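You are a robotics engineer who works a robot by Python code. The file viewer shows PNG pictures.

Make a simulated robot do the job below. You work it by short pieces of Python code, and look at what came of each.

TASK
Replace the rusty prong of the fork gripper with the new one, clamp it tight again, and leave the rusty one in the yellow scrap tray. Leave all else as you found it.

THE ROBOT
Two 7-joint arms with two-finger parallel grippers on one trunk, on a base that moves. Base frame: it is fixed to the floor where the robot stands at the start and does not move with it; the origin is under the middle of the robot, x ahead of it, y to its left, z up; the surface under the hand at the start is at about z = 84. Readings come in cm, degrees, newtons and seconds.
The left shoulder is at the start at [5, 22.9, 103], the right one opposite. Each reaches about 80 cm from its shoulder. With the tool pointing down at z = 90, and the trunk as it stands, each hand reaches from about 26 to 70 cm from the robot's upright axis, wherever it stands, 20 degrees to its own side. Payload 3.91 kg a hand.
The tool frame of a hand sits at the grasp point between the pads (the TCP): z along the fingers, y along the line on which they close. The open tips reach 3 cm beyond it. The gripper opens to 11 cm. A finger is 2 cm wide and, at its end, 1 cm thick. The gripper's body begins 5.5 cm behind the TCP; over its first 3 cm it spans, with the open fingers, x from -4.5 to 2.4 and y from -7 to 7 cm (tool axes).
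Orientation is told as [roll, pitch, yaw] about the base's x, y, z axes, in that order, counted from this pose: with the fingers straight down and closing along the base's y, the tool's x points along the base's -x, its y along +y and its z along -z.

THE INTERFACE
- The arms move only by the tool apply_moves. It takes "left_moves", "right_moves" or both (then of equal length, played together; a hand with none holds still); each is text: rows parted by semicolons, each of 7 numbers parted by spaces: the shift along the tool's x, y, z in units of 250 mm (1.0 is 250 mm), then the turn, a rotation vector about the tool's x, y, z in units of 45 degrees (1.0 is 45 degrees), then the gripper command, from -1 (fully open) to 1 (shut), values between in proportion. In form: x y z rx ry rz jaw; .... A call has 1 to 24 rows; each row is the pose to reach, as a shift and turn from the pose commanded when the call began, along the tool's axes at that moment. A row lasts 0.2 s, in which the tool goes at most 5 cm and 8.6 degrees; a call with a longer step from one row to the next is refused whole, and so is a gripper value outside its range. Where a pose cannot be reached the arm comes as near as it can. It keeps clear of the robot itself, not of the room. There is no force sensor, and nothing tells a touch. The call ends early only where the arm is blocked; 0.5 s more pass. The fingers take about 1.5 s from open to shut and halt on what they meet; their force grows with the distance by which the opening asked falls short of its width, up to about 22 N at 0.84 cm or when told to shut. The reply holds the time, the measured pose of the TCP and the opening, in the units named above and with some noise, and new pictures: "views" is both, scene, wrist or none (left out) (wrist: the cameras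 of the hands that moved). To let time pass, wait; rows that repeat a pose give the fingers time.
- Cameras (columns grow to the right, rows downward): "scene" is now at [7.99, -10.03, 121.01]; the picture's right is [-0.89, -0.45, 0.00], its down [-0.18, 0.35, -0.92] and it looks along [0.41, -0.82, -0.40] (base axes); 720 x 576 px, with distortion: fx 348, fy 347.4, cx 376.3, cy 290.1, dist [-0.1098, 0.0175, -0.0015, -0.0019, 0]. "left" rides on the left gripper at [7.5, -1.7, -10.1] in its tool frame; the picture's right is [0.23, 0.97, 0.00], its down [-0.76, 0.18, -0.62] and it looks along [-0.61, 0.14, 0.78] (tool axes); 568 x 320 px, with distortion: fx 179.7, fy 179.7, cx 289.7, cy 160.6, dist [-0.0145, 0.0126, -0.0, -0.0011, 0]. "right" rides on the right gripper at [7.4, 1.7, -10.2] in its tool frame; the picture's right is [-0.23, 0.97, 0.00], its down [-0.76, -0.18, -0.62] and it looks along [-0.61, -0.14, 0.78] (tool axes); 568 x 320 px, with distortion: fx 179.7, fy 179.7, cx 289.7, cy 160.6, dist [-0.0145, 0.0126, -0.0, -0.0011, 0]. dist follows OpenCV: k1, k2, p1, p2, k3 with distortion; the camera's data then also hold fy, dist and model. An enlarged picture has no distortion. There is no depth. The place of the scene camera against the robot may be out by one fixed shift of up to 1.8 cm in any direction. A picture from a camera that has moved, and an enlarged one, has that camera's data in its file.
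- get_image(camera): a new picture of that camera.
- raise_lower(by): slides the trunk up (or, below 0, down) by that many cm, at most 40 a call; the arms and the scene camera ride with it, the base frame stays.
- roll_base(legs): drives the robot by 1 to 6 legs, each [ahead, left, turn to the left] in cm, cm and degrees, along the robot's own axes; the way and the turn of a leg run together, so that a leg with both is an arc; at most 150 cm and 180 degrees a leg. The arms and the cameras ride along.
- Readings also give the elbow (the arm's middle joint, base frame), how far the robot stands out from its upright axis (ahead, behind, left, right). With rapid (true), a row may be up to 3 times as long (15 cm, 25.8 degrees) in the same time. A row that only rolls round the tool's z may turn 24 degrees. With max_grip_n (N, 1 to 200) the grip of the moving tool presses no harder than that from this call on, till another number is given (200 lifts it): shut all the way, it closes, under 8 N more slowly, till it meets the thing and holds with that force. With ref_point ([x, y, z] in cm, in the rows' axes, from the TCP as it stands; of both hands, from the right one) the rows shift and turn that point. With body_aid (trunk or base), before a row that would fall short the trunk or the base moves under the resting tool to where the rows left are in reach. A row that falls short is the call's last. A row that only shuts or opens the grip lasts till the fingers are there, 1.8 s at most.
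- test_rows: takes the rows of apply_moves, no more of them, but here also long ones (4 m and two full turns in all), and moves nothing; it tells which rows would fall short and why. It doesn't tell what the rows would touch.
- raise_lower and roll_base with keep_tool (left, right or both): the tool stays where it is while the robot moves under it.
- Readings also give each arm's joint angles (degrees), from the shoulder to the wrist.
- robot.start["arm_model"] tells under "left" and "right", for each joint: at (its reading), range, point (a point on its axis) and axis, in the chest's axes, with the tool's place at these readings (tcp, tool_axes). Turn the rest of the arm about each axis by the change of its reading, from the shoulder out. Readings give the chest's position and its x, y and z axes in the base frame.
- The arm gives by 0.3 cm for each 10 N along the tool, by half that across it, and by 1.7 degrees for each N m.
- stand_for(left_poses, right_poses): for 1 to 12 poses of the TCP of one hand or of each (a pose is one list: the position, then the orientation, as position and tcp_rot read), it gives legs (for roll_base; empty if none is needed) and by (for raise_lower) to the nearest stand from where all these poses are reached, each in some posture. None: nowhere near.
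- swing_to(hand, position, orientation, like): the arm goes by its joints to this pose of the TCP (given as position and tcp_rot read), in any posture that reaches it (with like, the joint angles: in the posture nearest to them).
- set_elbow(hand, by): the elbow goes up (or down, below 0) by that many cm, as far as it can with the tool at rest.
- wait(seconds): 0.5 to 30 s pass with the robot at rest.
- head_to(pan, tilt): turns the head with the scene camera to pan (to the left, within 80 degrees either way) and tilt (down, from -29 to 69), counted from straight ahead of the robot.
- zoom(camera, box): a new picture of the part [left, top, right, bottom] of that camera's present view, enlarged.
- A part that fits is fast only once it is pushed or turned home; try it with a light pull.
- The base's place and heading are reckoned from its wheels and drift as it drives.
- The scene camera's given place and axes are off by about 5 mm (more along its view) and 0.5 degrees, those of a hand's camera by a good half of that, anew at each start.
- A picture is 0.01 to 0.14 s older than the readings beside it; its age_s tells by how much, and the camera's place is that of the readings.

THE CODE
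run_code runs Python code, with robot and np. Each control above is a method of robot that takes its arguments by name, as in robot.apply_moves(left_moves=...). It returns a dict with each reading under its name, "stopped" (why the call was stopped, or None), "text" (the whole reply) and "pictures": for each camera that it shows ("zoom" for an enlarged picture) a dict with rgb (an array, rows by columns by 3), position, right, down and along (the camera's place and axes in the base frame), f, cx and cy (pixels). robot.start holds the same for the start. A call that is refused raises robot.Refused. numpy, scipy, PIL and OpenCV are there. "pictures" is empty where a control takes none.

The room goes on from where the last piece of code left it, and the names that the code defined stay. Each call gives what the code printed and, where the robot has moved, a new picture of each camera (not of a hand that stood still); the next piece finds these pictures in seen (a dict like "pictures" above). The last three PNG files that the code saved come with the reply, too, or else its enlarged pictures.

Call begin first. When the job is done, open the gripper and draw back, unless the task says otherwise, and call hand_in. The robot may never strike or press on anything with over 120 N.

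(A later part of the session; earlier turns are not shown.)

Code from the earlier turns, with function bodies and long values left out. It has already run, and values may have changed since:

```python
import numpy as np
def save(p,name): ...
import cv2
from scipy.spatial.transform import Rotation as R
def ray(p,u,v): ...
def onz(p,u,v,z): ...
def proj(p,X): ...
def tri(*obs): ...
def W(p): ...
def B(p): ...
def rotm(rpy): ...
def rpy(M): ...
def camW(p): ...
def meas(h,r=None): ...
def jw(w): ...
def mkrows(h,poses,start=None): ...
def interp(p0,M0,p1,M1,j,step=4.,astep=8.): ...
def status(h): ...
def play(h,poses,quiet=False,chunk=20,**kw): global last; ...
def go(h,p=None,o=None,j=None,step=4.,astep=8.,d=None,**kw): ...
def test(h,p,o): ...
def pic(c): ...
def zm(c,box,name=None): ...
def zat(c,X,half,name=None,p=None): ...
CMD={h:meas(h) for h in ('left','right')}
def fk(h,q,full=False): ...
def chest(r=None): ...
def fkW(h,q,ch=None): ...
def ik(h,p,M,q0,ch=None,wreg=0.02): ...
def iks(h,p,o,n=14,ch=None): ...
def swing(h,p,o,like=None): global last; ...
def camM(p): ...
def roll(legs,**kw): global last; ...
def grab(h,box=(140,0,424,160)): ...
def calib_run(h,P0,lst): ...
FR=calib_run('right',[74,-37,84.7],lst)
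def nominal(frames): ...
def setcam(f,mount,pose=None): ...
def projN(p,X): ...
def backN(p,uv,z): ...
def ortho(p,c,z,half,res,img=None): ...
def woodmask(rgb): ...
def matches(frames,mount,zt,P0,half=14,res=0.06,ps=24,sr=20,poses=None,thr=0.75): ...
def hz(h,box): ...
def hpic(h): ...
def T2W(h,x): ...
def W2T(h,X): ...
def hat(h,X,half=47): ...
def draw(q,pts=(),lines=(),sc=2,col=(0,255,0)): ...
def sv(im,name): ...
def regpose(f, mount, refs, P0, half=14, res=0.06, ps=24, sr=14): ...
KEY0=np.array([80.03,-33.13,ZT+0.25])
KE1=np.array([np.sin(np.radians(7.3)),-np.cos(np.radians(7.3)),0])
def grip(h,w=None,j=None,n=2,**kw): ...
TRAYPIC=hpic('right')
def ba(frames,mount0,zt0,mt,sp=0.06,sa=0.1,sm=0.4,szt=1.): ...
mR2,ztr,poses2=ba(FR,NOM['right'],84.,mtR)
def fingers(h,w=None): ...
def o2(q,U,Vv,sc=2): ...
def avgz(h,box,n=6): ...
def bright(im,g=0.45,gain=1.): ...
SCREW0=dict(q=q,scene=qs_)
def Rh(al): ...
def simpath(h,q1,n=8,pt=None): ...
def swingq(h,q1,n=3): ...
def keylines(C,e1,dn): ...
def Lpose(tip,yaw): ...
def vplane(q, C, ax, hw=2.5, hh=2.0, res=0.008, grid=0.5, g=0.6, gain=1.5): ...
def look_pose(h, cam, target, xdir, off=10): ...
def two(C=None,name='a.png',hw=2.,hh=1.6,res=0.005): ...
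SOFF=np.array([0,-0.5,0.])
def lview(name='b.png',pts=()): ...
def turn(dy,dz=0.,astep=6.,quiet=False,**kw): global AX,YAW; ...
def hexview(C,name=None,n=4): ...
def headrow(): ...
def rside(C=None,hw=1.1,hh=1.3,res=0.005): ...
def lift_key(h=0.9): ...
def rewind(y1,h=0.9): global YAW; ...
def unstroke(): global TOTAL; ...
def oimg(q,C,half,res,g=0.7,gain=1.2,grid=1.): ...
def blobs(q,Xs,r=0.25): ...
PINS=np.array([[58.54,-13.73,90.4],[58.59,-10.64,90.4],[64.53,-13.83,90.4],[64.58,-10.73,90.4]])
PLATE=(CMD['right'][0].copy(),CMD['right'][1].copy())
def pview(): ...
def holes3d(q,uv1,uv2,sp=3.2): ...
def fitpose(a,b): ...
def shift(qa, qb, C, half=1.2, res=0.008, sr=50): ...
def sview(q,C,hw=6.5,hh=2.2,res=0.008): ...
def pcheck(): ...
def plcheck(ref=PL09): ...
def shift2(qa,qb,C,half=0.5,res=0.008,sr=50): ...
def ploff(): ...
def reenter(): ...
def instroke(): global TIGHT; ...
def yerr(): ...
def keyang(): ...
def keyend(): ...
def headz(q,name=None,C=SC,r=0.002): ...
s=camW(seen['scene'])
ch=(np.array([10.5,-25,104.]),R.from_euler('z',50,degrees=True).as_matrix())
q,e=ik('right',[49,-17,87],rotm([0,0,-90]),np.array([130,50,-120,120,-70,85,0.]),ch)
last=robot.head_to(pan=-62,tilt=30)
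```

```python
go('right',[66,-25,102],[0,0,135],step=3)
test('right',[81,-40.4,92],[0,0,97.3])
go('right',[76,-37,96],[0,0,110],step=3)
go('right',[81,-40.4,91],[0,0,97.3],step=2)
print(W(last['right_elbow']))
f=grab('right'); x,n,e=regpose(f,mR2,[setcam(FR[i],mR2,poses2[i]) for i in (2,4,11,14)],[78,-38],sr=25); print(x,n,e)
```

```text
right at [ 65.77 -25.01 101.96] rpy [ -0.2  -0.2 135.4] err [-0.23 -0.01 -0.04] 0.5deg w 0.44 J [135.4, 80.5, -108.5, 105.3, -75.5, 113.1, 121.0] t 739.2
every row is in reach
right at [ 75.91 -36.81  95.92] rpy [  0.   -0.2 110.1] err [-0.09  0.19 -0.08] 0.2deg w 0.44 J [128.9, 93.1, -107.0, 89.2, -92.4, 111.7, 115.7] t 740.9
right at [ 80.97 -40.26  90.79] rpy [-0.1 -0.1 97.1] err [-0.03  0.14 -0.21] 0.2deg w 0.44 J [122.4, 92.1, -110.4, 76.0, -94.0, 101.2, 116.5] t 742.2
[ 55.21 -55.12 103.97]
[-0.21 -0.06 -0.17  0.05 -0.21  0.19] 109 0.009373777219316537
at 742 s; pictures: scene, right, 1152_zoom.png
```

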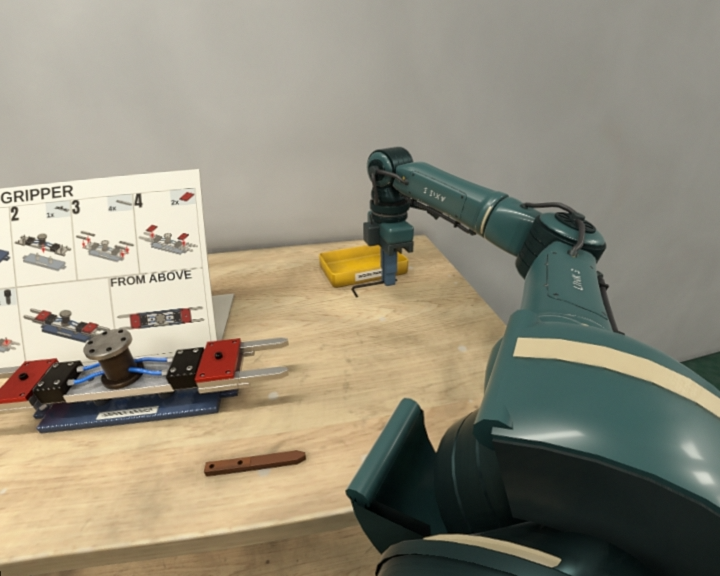

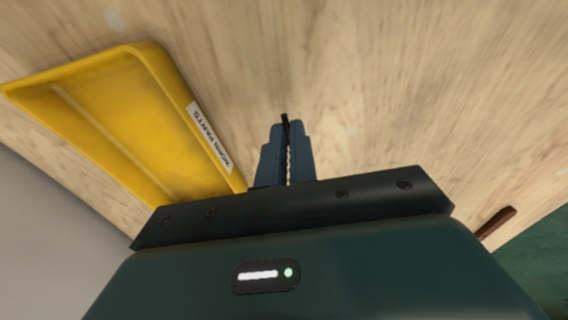

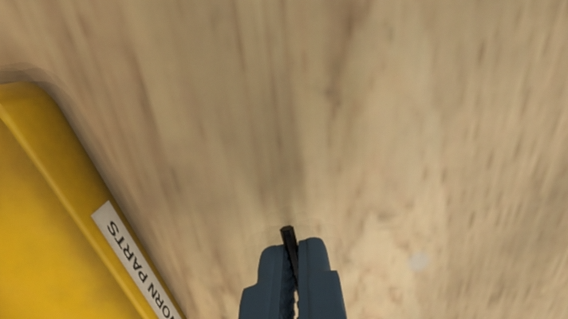

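```python
go('right',[81.15,-40.35,87.8],step=1,quiet=True)
go('right',[81.15,-40.35,87.22],step=0.15)
grip('right',1.2,n=3,quiet=True); grip('right',2.4,n=2,quiet=True)
go('right',d=[0,0,2],step=1,quiet=True)
go('right',[78,-38,97],step=3,quiet=True)
q=hat('right',KEY0+4*KE1,70); sv(draw(q,lines=keylines(KEY0,KE1,np.array([-0.992,-0.127,0]))),'a.png')
go('right',[66,-30,99],step=3,quiet=True)
print(last['right_joint angles'])
test('right',[60,-28,99],[0,0,180])
```

```text
right at [ 81.06 -40.22  86.97] rpy [-0.1 -0.1 97.3] err [-0.09  0.13 -0.25] 0.1deg w 0.44 J [118.1, 92.7, -113.0, 76.4, -92.4, 94.6, 116.5] t 744.6
[121.6, 91.0, -94.6, 110.6, -80.6, 115.2, 154.2]
every row is in reach
at 750 s; pictures: scene, right, a.png
```

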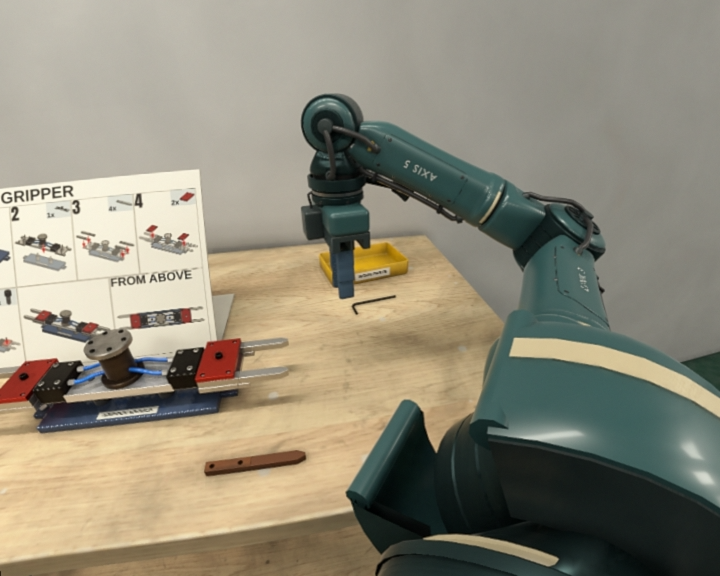

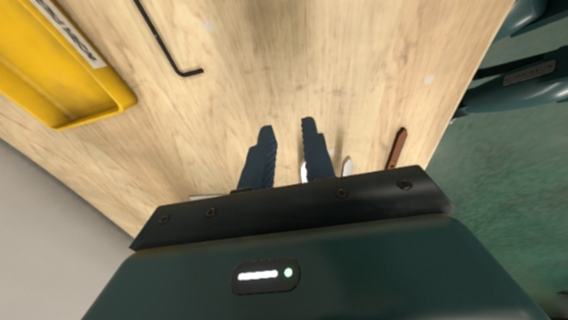

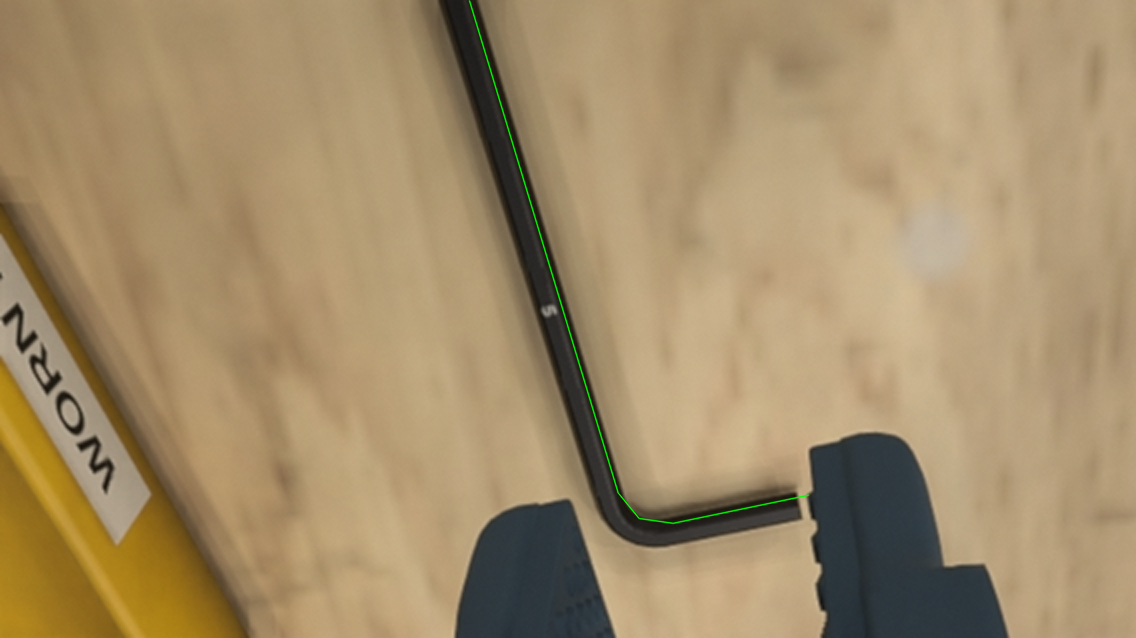

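```python
status('right')
```

```text
right at [ 65.97 -29.88  98.9 ] rpy [-0.2  0.  97.3] err [-0.03  0.12 -0.1 ] 0.2deg w 2.37 J [121.6, 91.0, -94.6, 110.6, -80.6, 115.2, 154.2] t 749.7
at 750 s; pictures: none, as the robot has not moved
```

```python
test('right',[58,-29,101],[0,0,180])
go('right',[58,-29,101],[0,0,180])
test('right',[50,-20,101],[0,0,-91])
```

```text
every row is in reach
right at [ 57.98 -28.94 101.  ] rpy [  -0.3    0.1 -179.8] err [-0.02  0.06  0.  ] 0.4deg w 2.37 J [70.6, 93.0, -37.8, 125.0, -69.0, 115.4, 86.9] t 752.3
every row is in reach
at 752 s; pictures: scene, right
```

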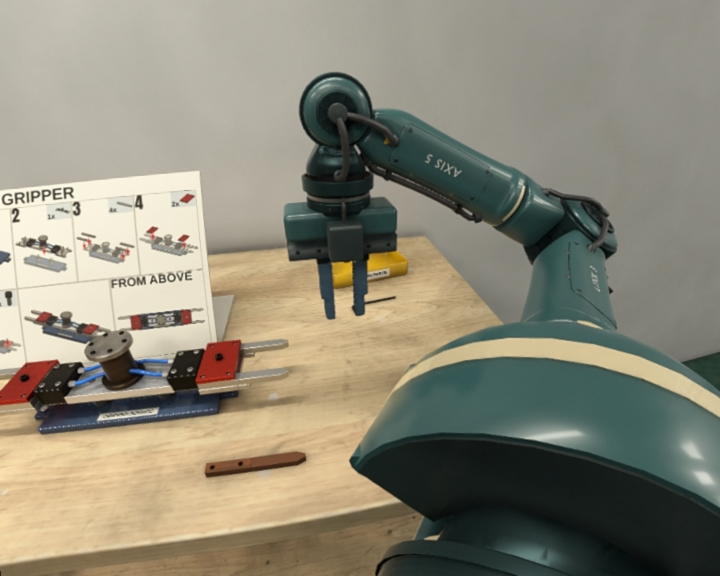

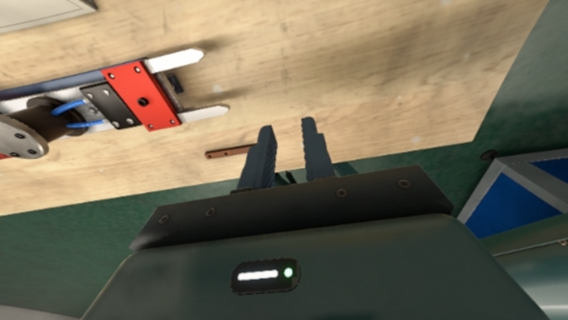

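```python
go('right',[49,-19,99],[0,0,-91],j=jw(4.0))
q=hat('right',[49,-17,85],80)
save(q,'rp1') if False else None
im=oimg(q,np.array([49,-17,84.97]),8,0.02)
sv(im,'o1')
```

```text
right at [ 48.94 -18.85  99.04] rpy [  0.    0.1 -90.8] err [-0.06  0.15  0.04] 0.2deg w 3.98 J [91.7, 68.6, -61.3, 133.3, -67.8, 110.9, 29.7] t 755.6
Traceback (most recent call last):
  File "code106", line 5, in <module>
    sv(im,'o1')
    ~~^^^^^^^^^
  File "code21", line 24, in sv
    def sv(im,name): Image.fromarray(im).save(name)
                     ~~~~~~~~~~~~~~~~~~~~~~~~^^^^^^
ValueError: unknown file extension:
at 756 s; pictures: scene, right, 1171_zoom.png
```

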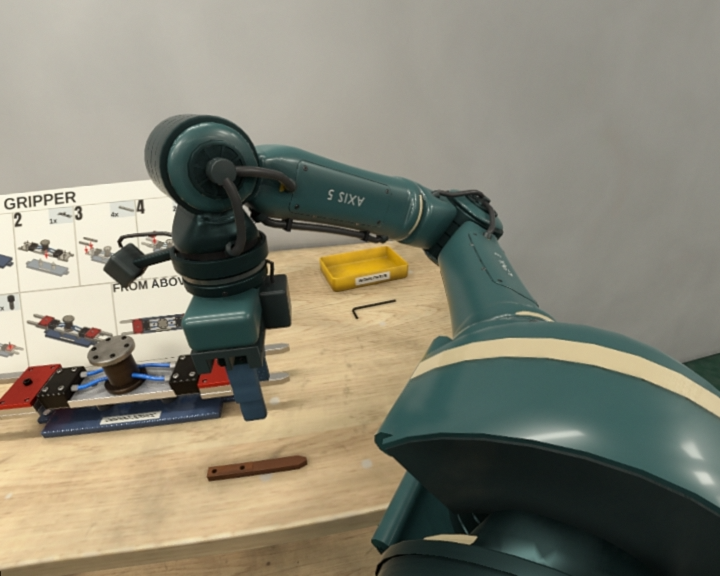

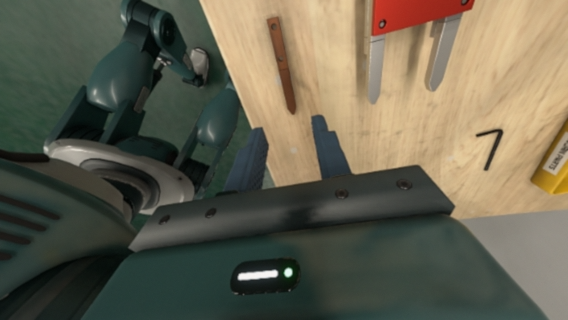

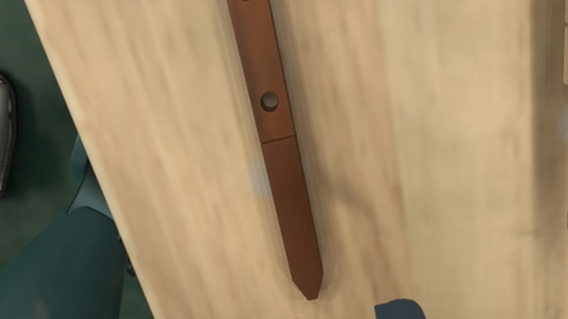

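```python
q=hat('right',[49,-16,85],110)
im=oimg(q,np.array([49,-17,84.97]),8,0.02)
sv(im,'o1.png')
```

```text
at 756 s; pictures: o1.png
```

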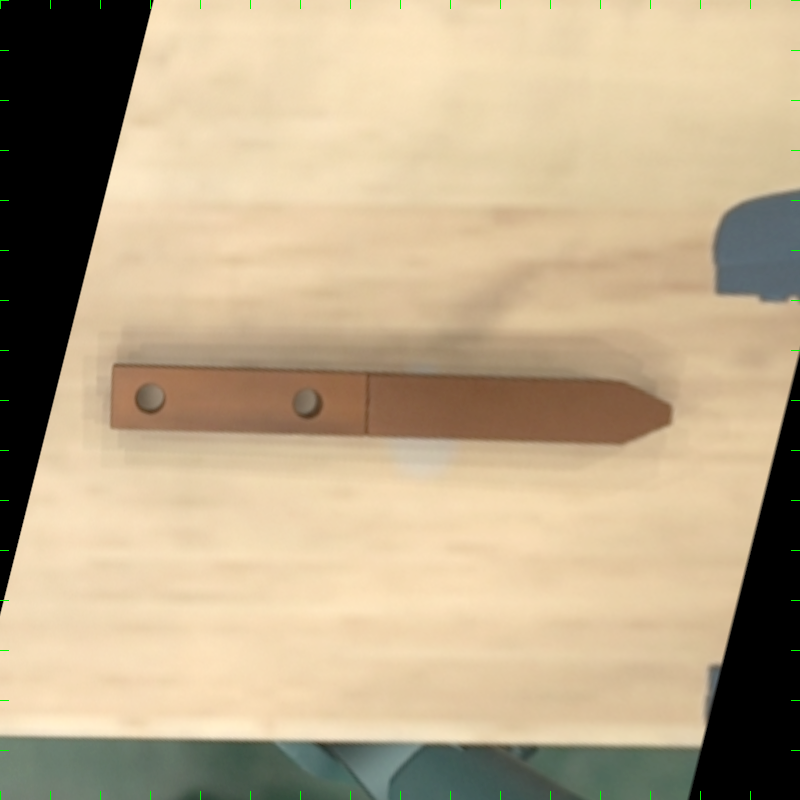

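```python
go('right',[48.9,-16.7,93],[0,0,-91.7],j=jw(3.4))
go('right',[48.9,-16.7,89.3],step=2)
q=hat('right',[49,-16.5,85],100)
im=oimg(q,np.array([49,-17,84.97]),8,0.02)
sv(im,'o1.png')
z=zat('scene',[49,-17,86],80,'s1.png')
```

```text
right at [ 48.73 -16.52  92.91] rpy [ -0.1   0.1 -91.3] err [-0.17  0.18 -0.09] 0.4deg w 3.35 J [83.1, 66.5, -66.7, 134.8, -79.7, 103.8, 30.2] t 756.5
right at [ 48.85 -16.51  89.06] rpy [ -0.1   0.2 -91.3] err [-0.05  0.19 -0.24] 0.5deg w 3.35 J [77.8, 67.8, -69.6, 136.3, -86.7, 99.3, 29.2] t 757.4
at 758 s; pictures: scene, right, o1.png, s1.png
```

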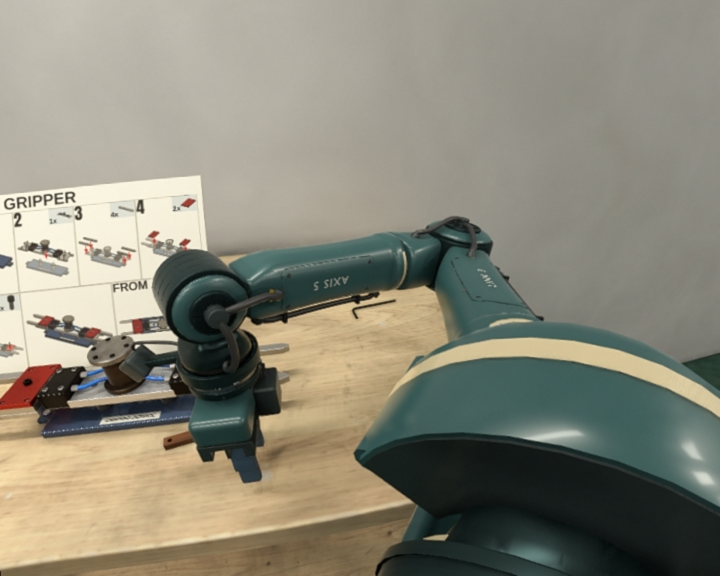

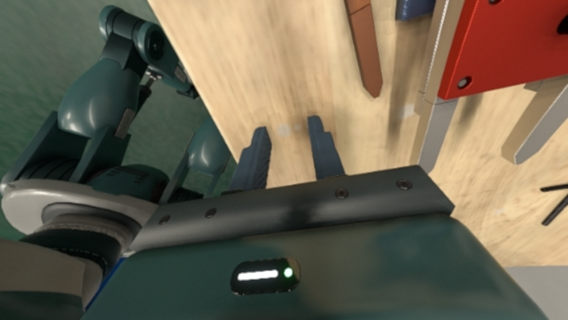

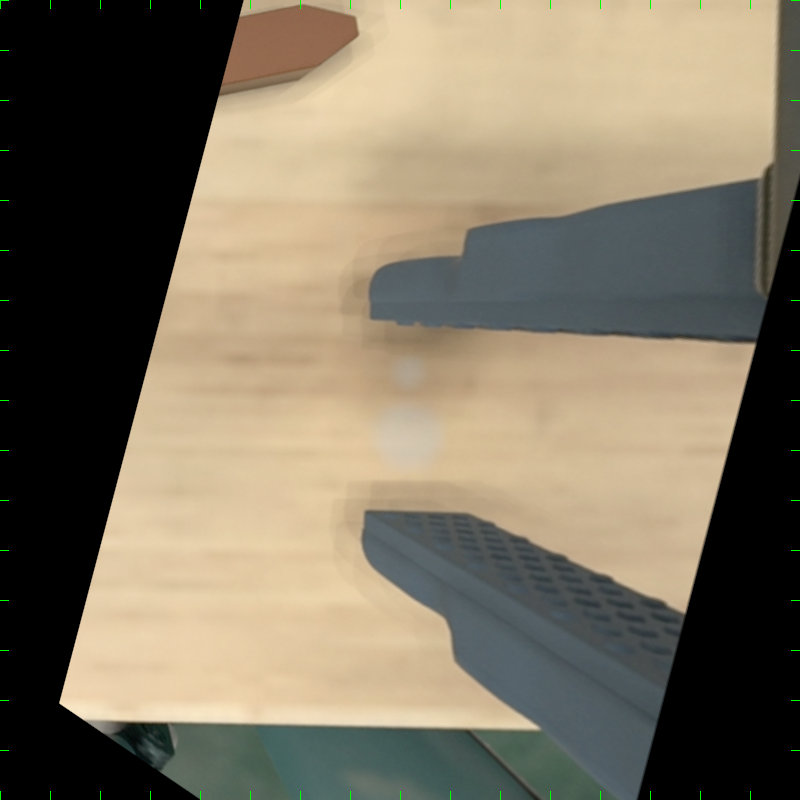

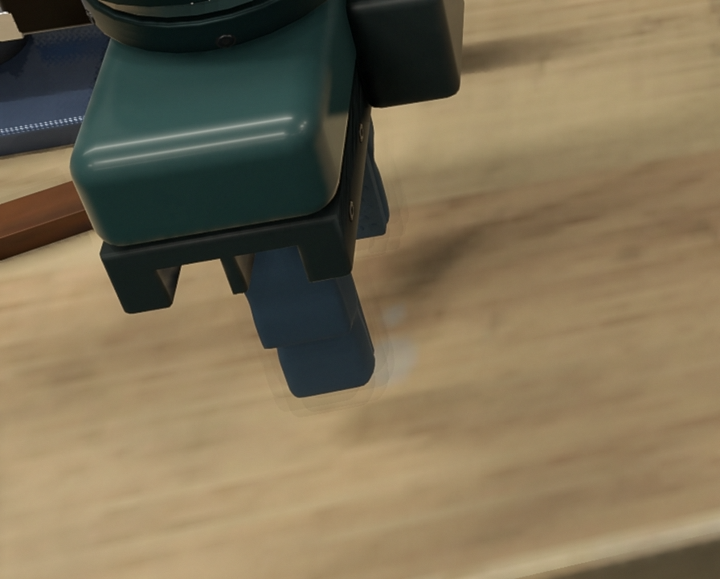

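```python
go('right',[48.9,-16.7,99],step=3)
q=hat('right',[55,-11,85],130)
im=oimg(q,np.array([55,-12,84.97]),10,0.025)
sv(im,'o1.png')
z=zat('scene',[57,-10,86],130,'s1.png')
```

```text
right at [ 48.72 -16.52  99.05] rpy [ -0.1   0.2 -91.3] err [-0.18  0.18  0.05] 0.5deg w 3.35 J [90.0, 63.3, -60.4, 130.7, -69.7, 111.7, 32.5] t 759.1
at 759 s; pictures: scene, right, o1.png, s1.png
```

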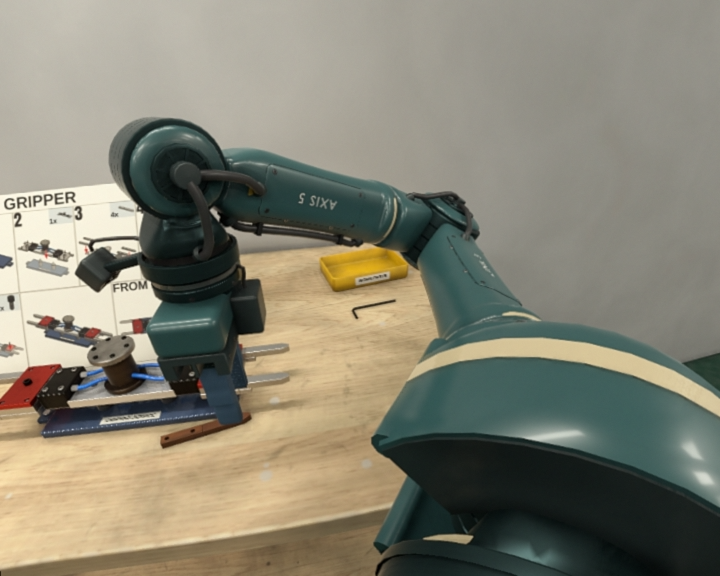

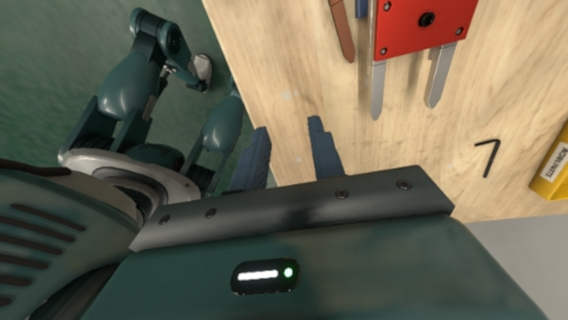

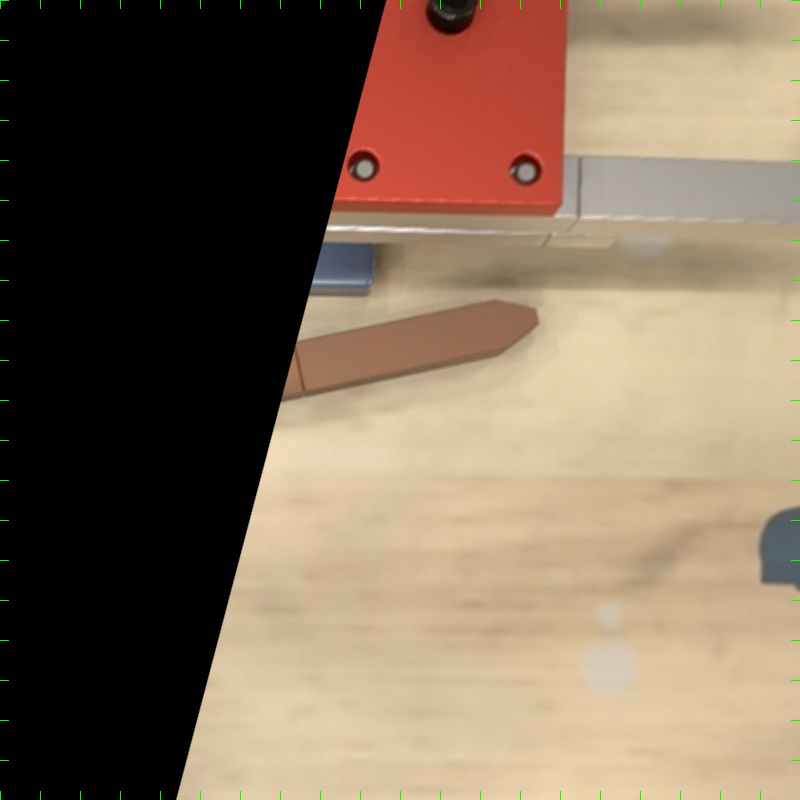

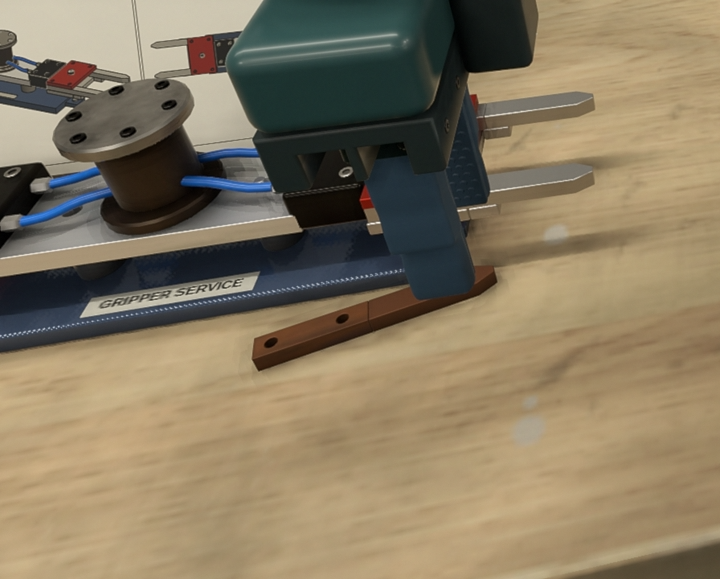

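```python
go('right',[51,-8,101],[0,0,-85],step=3)
q=hat('right',[56,-7,85],130)
qa=q
im=oimg(q,np.array([56,-8,84.97]),10,0.025)
sv(im,'o1.png')
z=zat('scene',[57,-10,86],130,'s1.png')
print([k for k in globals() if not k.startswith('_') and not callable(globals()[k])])
```

```text
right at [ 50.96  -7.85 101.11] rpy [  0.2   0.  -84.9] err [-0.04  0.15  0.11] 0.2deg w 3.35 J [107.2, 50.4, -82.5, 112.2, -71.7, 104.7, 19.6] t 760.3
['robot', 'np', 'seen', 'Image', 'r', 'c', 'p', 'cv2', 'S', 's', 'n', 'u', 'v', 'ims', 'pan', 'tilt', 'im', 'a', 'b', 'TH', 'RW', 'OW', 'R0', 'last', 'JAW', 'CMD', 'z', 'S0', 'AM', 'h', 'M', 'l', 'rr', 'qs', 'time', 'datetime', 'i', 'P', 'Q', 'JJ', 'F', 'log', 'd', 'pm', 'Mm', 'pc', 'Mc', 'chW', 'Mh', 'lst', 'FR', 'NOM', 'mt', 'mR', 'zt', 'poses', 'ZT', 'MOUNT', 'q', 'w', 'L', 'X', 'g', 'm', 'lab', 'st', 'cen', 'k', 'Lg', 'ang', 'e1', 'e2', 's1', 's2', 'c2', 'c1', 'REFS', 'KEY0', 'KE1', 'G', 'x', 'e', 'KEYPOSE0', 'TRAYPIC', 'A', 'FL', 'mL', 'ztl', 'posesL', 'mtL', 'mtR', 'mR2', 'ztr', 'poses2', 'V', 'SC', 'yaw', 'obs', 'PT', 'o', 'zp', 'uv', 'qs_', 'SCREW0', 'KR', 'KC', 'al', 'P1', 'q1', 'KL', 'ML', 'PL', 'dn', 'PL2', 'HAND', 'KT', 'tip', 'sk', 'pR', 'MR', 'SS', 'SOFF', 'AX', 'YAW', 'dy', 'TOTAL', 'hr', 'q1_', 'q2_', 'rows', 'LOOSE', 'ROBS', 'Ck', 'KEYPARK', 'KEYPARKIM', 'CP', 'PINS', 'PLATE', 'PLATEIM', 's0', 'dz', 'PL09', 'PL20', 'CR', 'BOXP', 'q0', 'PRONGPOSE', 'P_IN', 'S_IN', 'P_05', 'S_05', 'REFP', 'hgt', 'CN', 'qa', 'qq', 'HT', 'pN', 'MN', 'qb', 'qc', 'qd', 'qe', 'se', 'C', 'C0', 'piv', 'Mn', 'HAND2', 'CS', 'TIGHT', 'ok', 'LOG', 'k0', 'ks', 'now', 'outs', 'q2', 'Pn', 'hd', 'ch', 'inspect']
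at 760 s; pictures: scene, right, o1.png, s1.png
```

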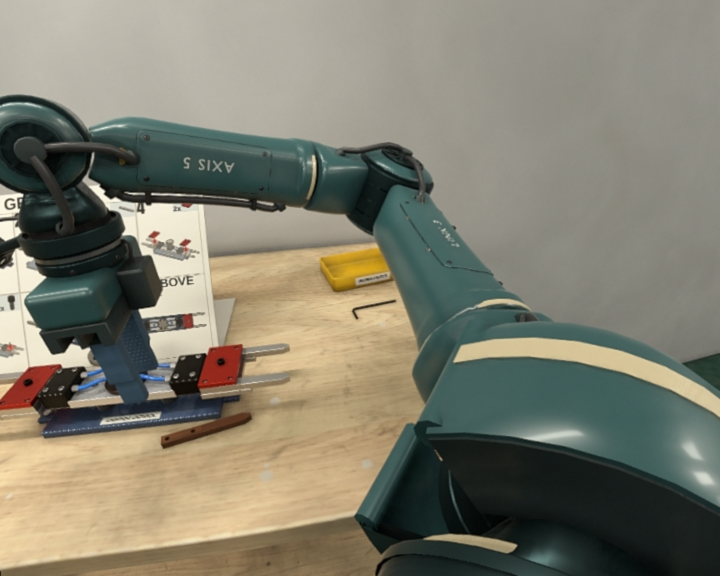

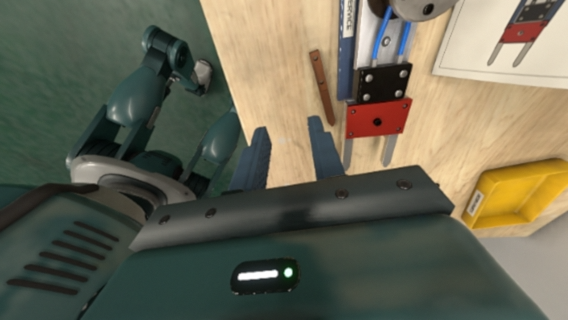

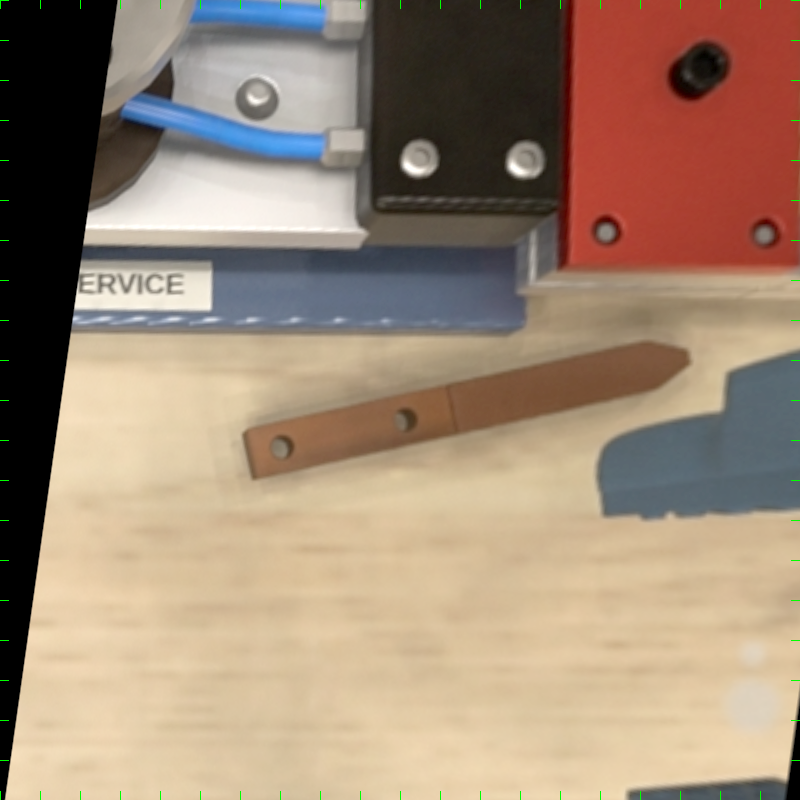

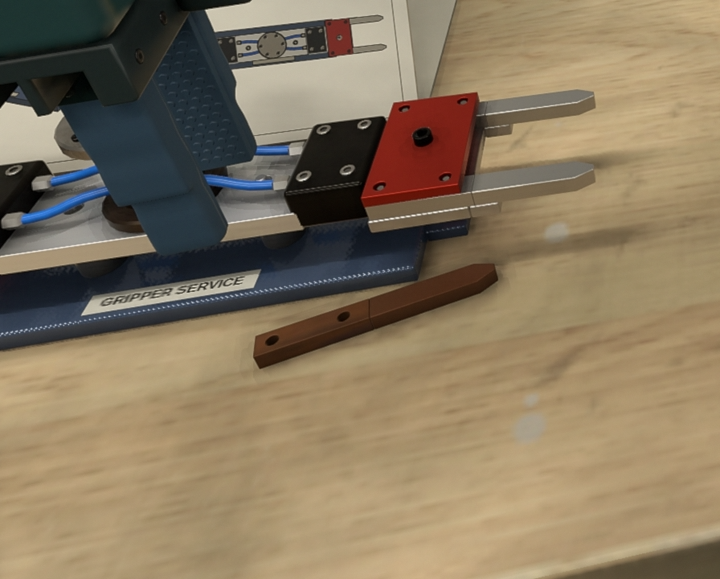

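```python
print('SCREW0',SCREW0,'PLATE',PLATE,'PINS',PINS)
go('right',[53,0,102],[0,0,-85],step=3)
q=hat('right',[60,-1,90],170)
qb=q
im1=oimg(q,np.array([60,-2,94.2]),10,0.025)
sv(im1,'o1.png')
im2=oimg(q,np.array([56,-8,84.97]),10,0.025)
sv(im2,'o2.png')
im3=oimg(q,np.array([56,-8,89.5]),10,0.025)
sv(im3,'o3.png')
```

```text
SCREW0 {'q': {'position': array([ 67.1 , -10.24, 107.37]), 'right': array([ 0.22, -0.98,  0.  ]), 'down': array([-0.76, -0.17,  0.63]), 'along': array([-0.61, -0.14, -0.78]), 'f': 2030.0, 'cx': 211.9, 'cy': 879.7, 'age_s': 0.12, 'rgb': array([[[120.  ,  90.5 ,  71.83],
        [114.83,  85.83,  69.5 ],
        [101.17,  72.83,  60.  ],
        ...,
        [254.  ,  70.  ,  44.5 ],
        [255.  ,  75.5 ,  49.  ],
        [255.  ,  80.67,  53.33]],

       [[120.33,  90.33,  71.83],
        [113.17,  84.33,  68.5 ],
        [ 98.  ,  70.33,  57.67],
        ...,
        [253.5 ,  69.67,  43.83],
        [254.67,  74.67,  47.83],
        [255.  ,  79.83,  52.5 ]],

       [[119.67,  90.17,  72.33],
        [111.5 ,  82.67,  67.33],
        [ 94.67,  67.17,  55.17],
        ...,
        [252.67,  69.67,  43.67],
        [254.5 ,  75.5 ,  48.33],
        [255.  ,  80.33,  52.67]],

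       ...,

       [[222.83,  52.  ,  31.83],
        [219.17,  49.83,  30.5 ],
        [215.5 ,  48.83,  29.33],
        ...,
        [254.33, 220.  , 147.33],
        [255.  , 221.33, 148.83],
        [255.  , 222.5 , 149.83]],

       [[223.5 ,  51.67,  32.17],
        [218.67,  49.67,  29.83],
        [215.  ,  48.17,  29.17],
        ...,
        [254.67, 220.33, 147.83],
        [254.67, 221.5 , 149.  ],
        [254.67, 222.  , 149.33]],

       [[222.  ,  50.33,  31.17],
        [217.67,  48.83,  29.5 ],
        [213.5 ,  47.67,  28.5 ],
        ...,
        [255.  , 220.33, 148.5 ],
        [254.5 , 220.83, 148.83],
        [254.5 , 221.83, 149.33]]], shape=(319, 568, 3), dtype=float32), 'cmd': (array([ 60., -12.,  97.]), array([[ 1.,  0.,  0.],
       [-0., -1., -0.],
       [ 0., -0., -1.]]))}, 'scene': {'position': array([ 24.04,  -8.78, 119.15]), 'right': array([-0.05, -1.  ,  0.  ]), 'down': array([-0.53,  0.03, -0.85]), 'along': array([ 0.85, -0.04, -0.53]), 'f': 4161.5, 'cx': 243.1, 'cy': -34.8, 'age_s': 0.091, 'rgb': array([[[ 41.  ,  54.33,  61.  ],
        [ 41.67,  54.  ,  61.67],
        [ 42.  ,  54.5 ,  62.  ],
        ...,
        [163.17, 140.5 , 103.33],
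        [162.83, 140.33, 102.67],
        [163.5 , 141.  , 103.17]],

       [[ 40.83,  54.33,  61.17],
        [ 41.  ,  53.83,  61.17],
        [ 41.83,  54.33,  61.83],
        ...,
        [163.  , 140.33, 103.17],
        [162.67, 140.33, 102.67],
        [162.67, 140.5 , 102.83]],

       [[ 40.67,  54.  ,  60.83],
        [ 41.  ,  54.17,  61.5 ],
        [ 41.5 ,  54.17,  62.17],
        ...,
        [162.5 , 139.67, 102.5 ],
        [161.83, 139.5 , 102.  ],
        [162.33, 139.83, 101.83]],

       ...,

       [[ 21.67,  16.5 ,   7.67],
        [ 22.17,  17.  ,   8.33],
        [ 22.17,  17.  ,   7.83],
        ...,
        [ 69.33,  43.5 ,  27.33],
        [ 70.5 ,  44.5 ,  28.17],
        [ 70.17,  44.33,  27.83]],

       [[ 22.  ,  17.  ,   8.33],
        [ 21.83,  17.  ,   8.33],
        [ 22.5 ,  17.5 ,   8.  ],
        ...,
        [ 70.  ,  44.  ,  28.  ],
        [ 70.33,  44.  ,  27.67],
        [ 70.33,  44.5 ,  27.33]],

       [[ 22.  ,  17.17,   8.5 ],
        [ 22.33,  17.33,   8.33],
        [ 21.83,  17.17,   8.  ],
        ...,
        [ 69.83,  43.5 ,  27.67],
        [ 70.33,  44.17,  27.67],
        [ 70.33,  44.17,  27.  ]]], shape=(579, 720, 3), dtype=float32)}} PLATE (array([ 61.55, -12.17,  92.95]), array([[-0.02, -1.  , -0.  ],
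       [-1.  ,  0.02, -0.  ],
       [-0.  , -0.  , -1.  ]])) PINS [[ 58.54 -13.73  90.4 ]
 [ 58.59 -10.64  90.4 ]
 [ 64.53 -13.83  90.4 ]
 [ 64.58 -10.73  90.4 ]]
right at [ 52.8   -0.07 102.11] rpy [  0.2  -0.1 -84.9] err [-0.2  -0.07  0.11] 0.2deg w 3.35 J [109.1, 37.5, -87.6, 93.3, -73.9, 102.9, 12.6] t 761.3
at 761 s; pictures: scene, right, o1.png, o2.png, o3.png
```

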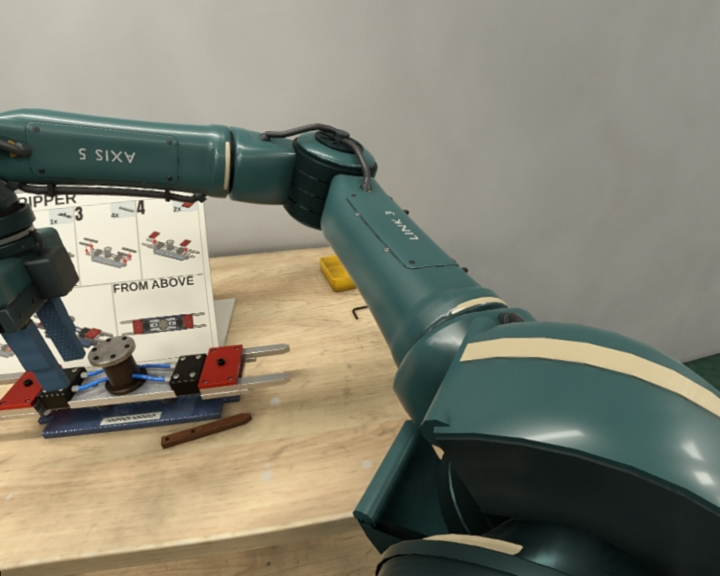

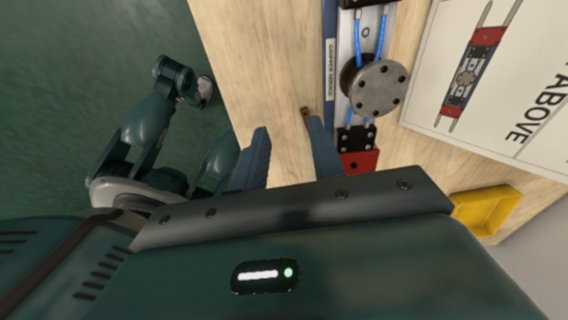

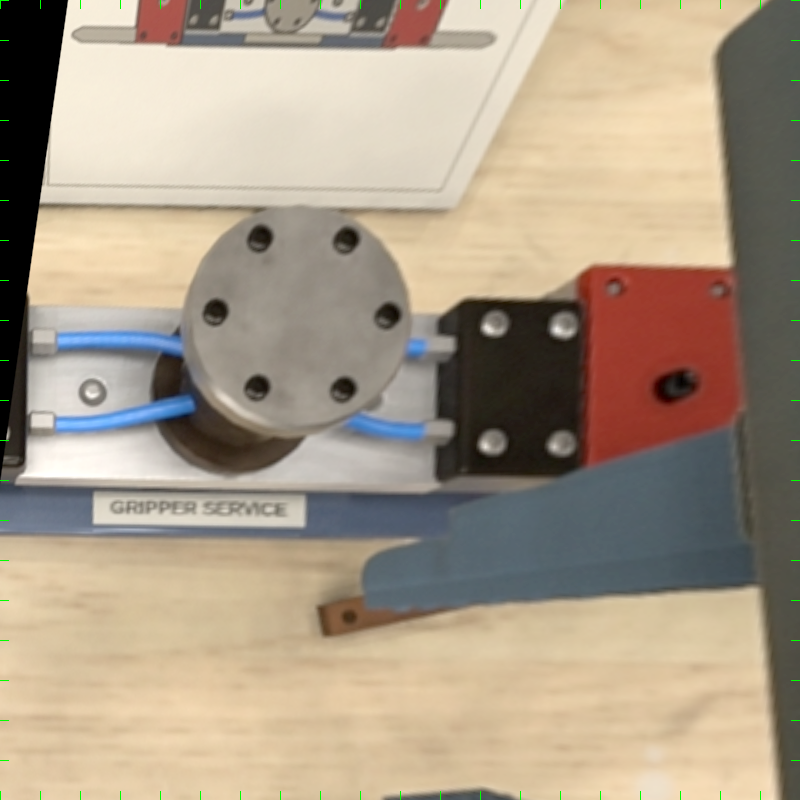

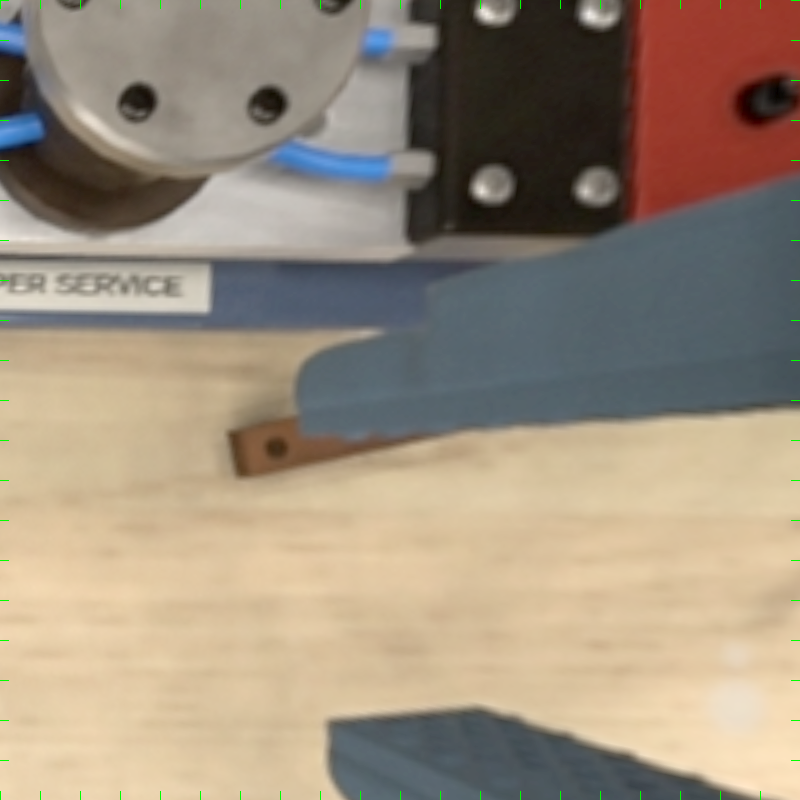

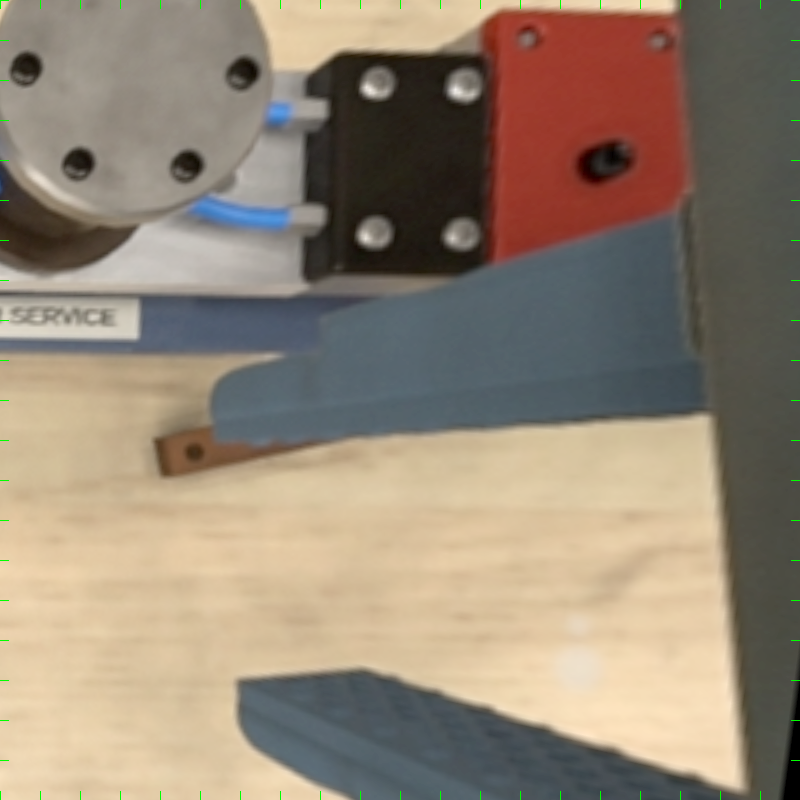

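```python
go('right',[49,-7,100],[0,0,-77.5],step=3)
q=hz('right',[170,80,454,240])
pm,Mm=meas('right')
res=0.02
ys=np.arange(-8,8,res); zs=np.arange(4,-8,-res)
YY,ZZ=np.meshgrid(ys,zs)
Xt=np.stack([np.ones_like(YY)*1.0,YY,ZZ],-1).reshape(-1,3)
Xw=pm+Xt@Mm.T
d=Xw-q['position']
u=(d@q['right'])/(d@q['along'])*q['f']+q['cx']; v=(d@q['down'])/(d@q['along'])*q['f']+q['cy']
im=cv2.remap(np.clip(q['rgb'],0,255).astype(np.uint8),u.reshape(YY.shape).astype(np.float32),v.reshape(YY.shape).astype(np.float32),cv2.INTER_LINEAR)
im=np.ascontiguousarray(bright(im,0.7,1.2))
for t in range(0,800,50): cv2.line(im,(t,0),(t,599),(0,255,0),1)
for t in range(0,600,50): cv2.line(im,(0,t),(799,t),(0,255,0),1)
sv(im,'o1.png')
q=hat('right',[55,-8,85],130)
sv(oimg(q,np.array([56,-8,84.97]),10,0.025),'o2.png')
```

```text
right at [ 48.78  -6.61 100.09] rpy [  0.2   0.3 -77.3] err [-0.22  0.39  0.09] 0.4deg w 3.35 J [108.1, 47.6, -85.1, 113.8, -71.4, 101.3, 15.9] t 762.3
at 762 s; pictures: scene, right, o1.png, o2.png
```

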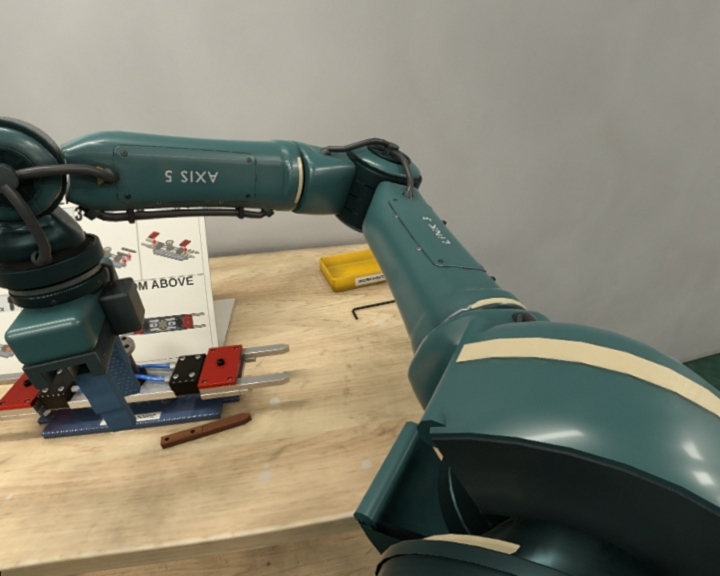

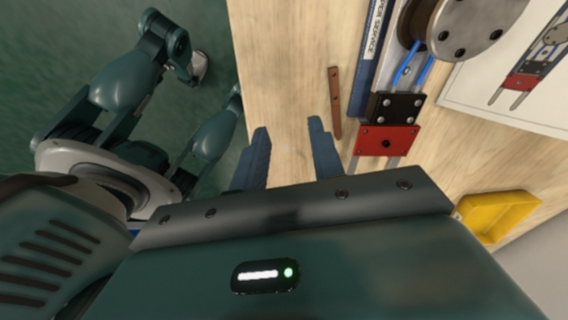

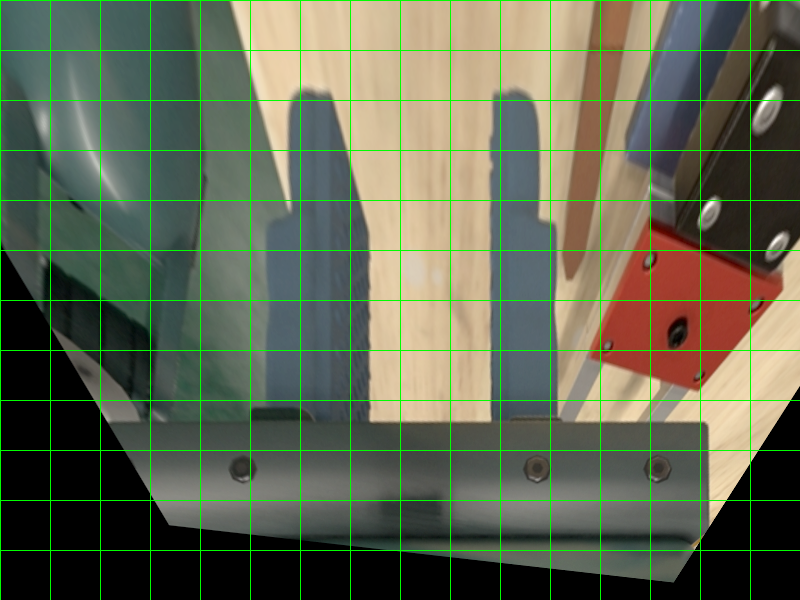

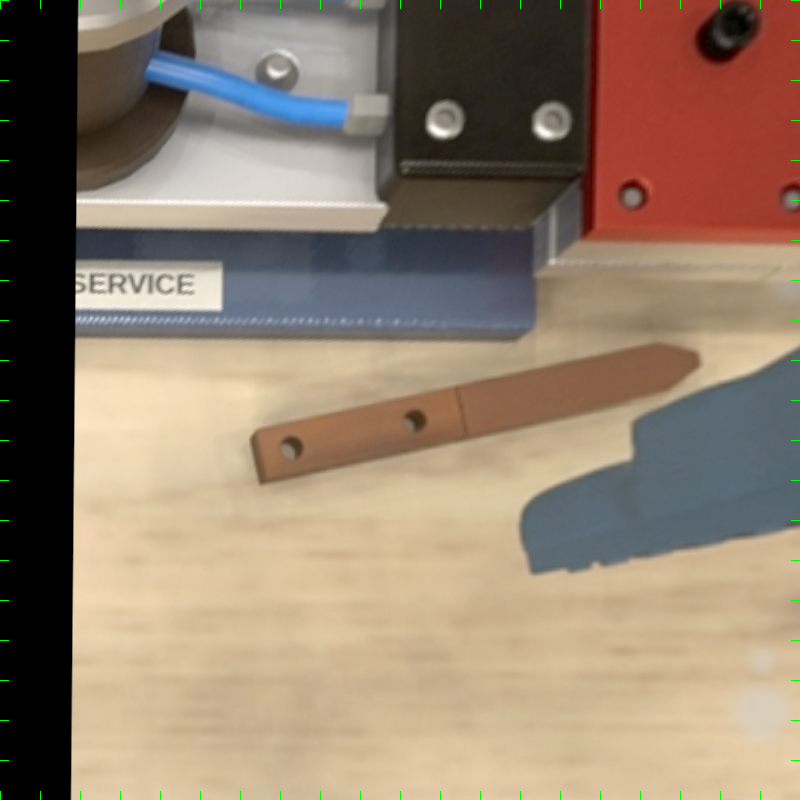

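```python
go('right',[54.9,-6.6,98],[0,0,-77.5],j=jw(2.3),step=2)
go('right',[54.9,-6.6,92.5],step=1.5)
robot.wait(seconds=0.5)
def look2(C=[55.5,-7.5,84.97],half=6,hw=90):
    q=hat('right',[55.3,-7.0,85],hw)
    pm,Mm=meas('right')
    C=np.array(C); res=half/400
    im=oimg(q,C,half,res)
    w=last['right_gripper_width']/2
    def px(X): return (int(round(400-(X[1]-C[1])/res)),int(round(400-(X[0]-C[0])/res)))
    for s in (1,-1):
        P=[pm+Mm@np.array(x) for x in ([1,s*w,3],[1,s*(w+1),3],[-1,s*(w+1),3],[-1,s*w,3])]
        cv2.polylines(im,[np.array([px(x) for x in P])],True,(255,0,255),1)
    sv(im,'o1.png')
    return q
q=look2()
z=zat('scene',[57,-6,89],110,'s1.png')
```

```text
right at [54.76 -6.49 98.03] rpy [  0.1   0.3 -77.4] err [-0.14  0.11  0.03] 0.3deg w 2.25 J [105.5, 51.4, -87.9, 106.9, -76.5, 100.5, 4.3] t 763.5
right at [54.87 -6.57 92.57] rpy [  0.1   0.3 -77.4] err [-0.03  0.03  0.07] 0.3deg w 2.25 J [99.7, 53.0, -90.3, 110.1, -82.1, 94.8, 4.7] t 764.7
at 765 s; pictures: scene, right, o1.png, s1.png
```

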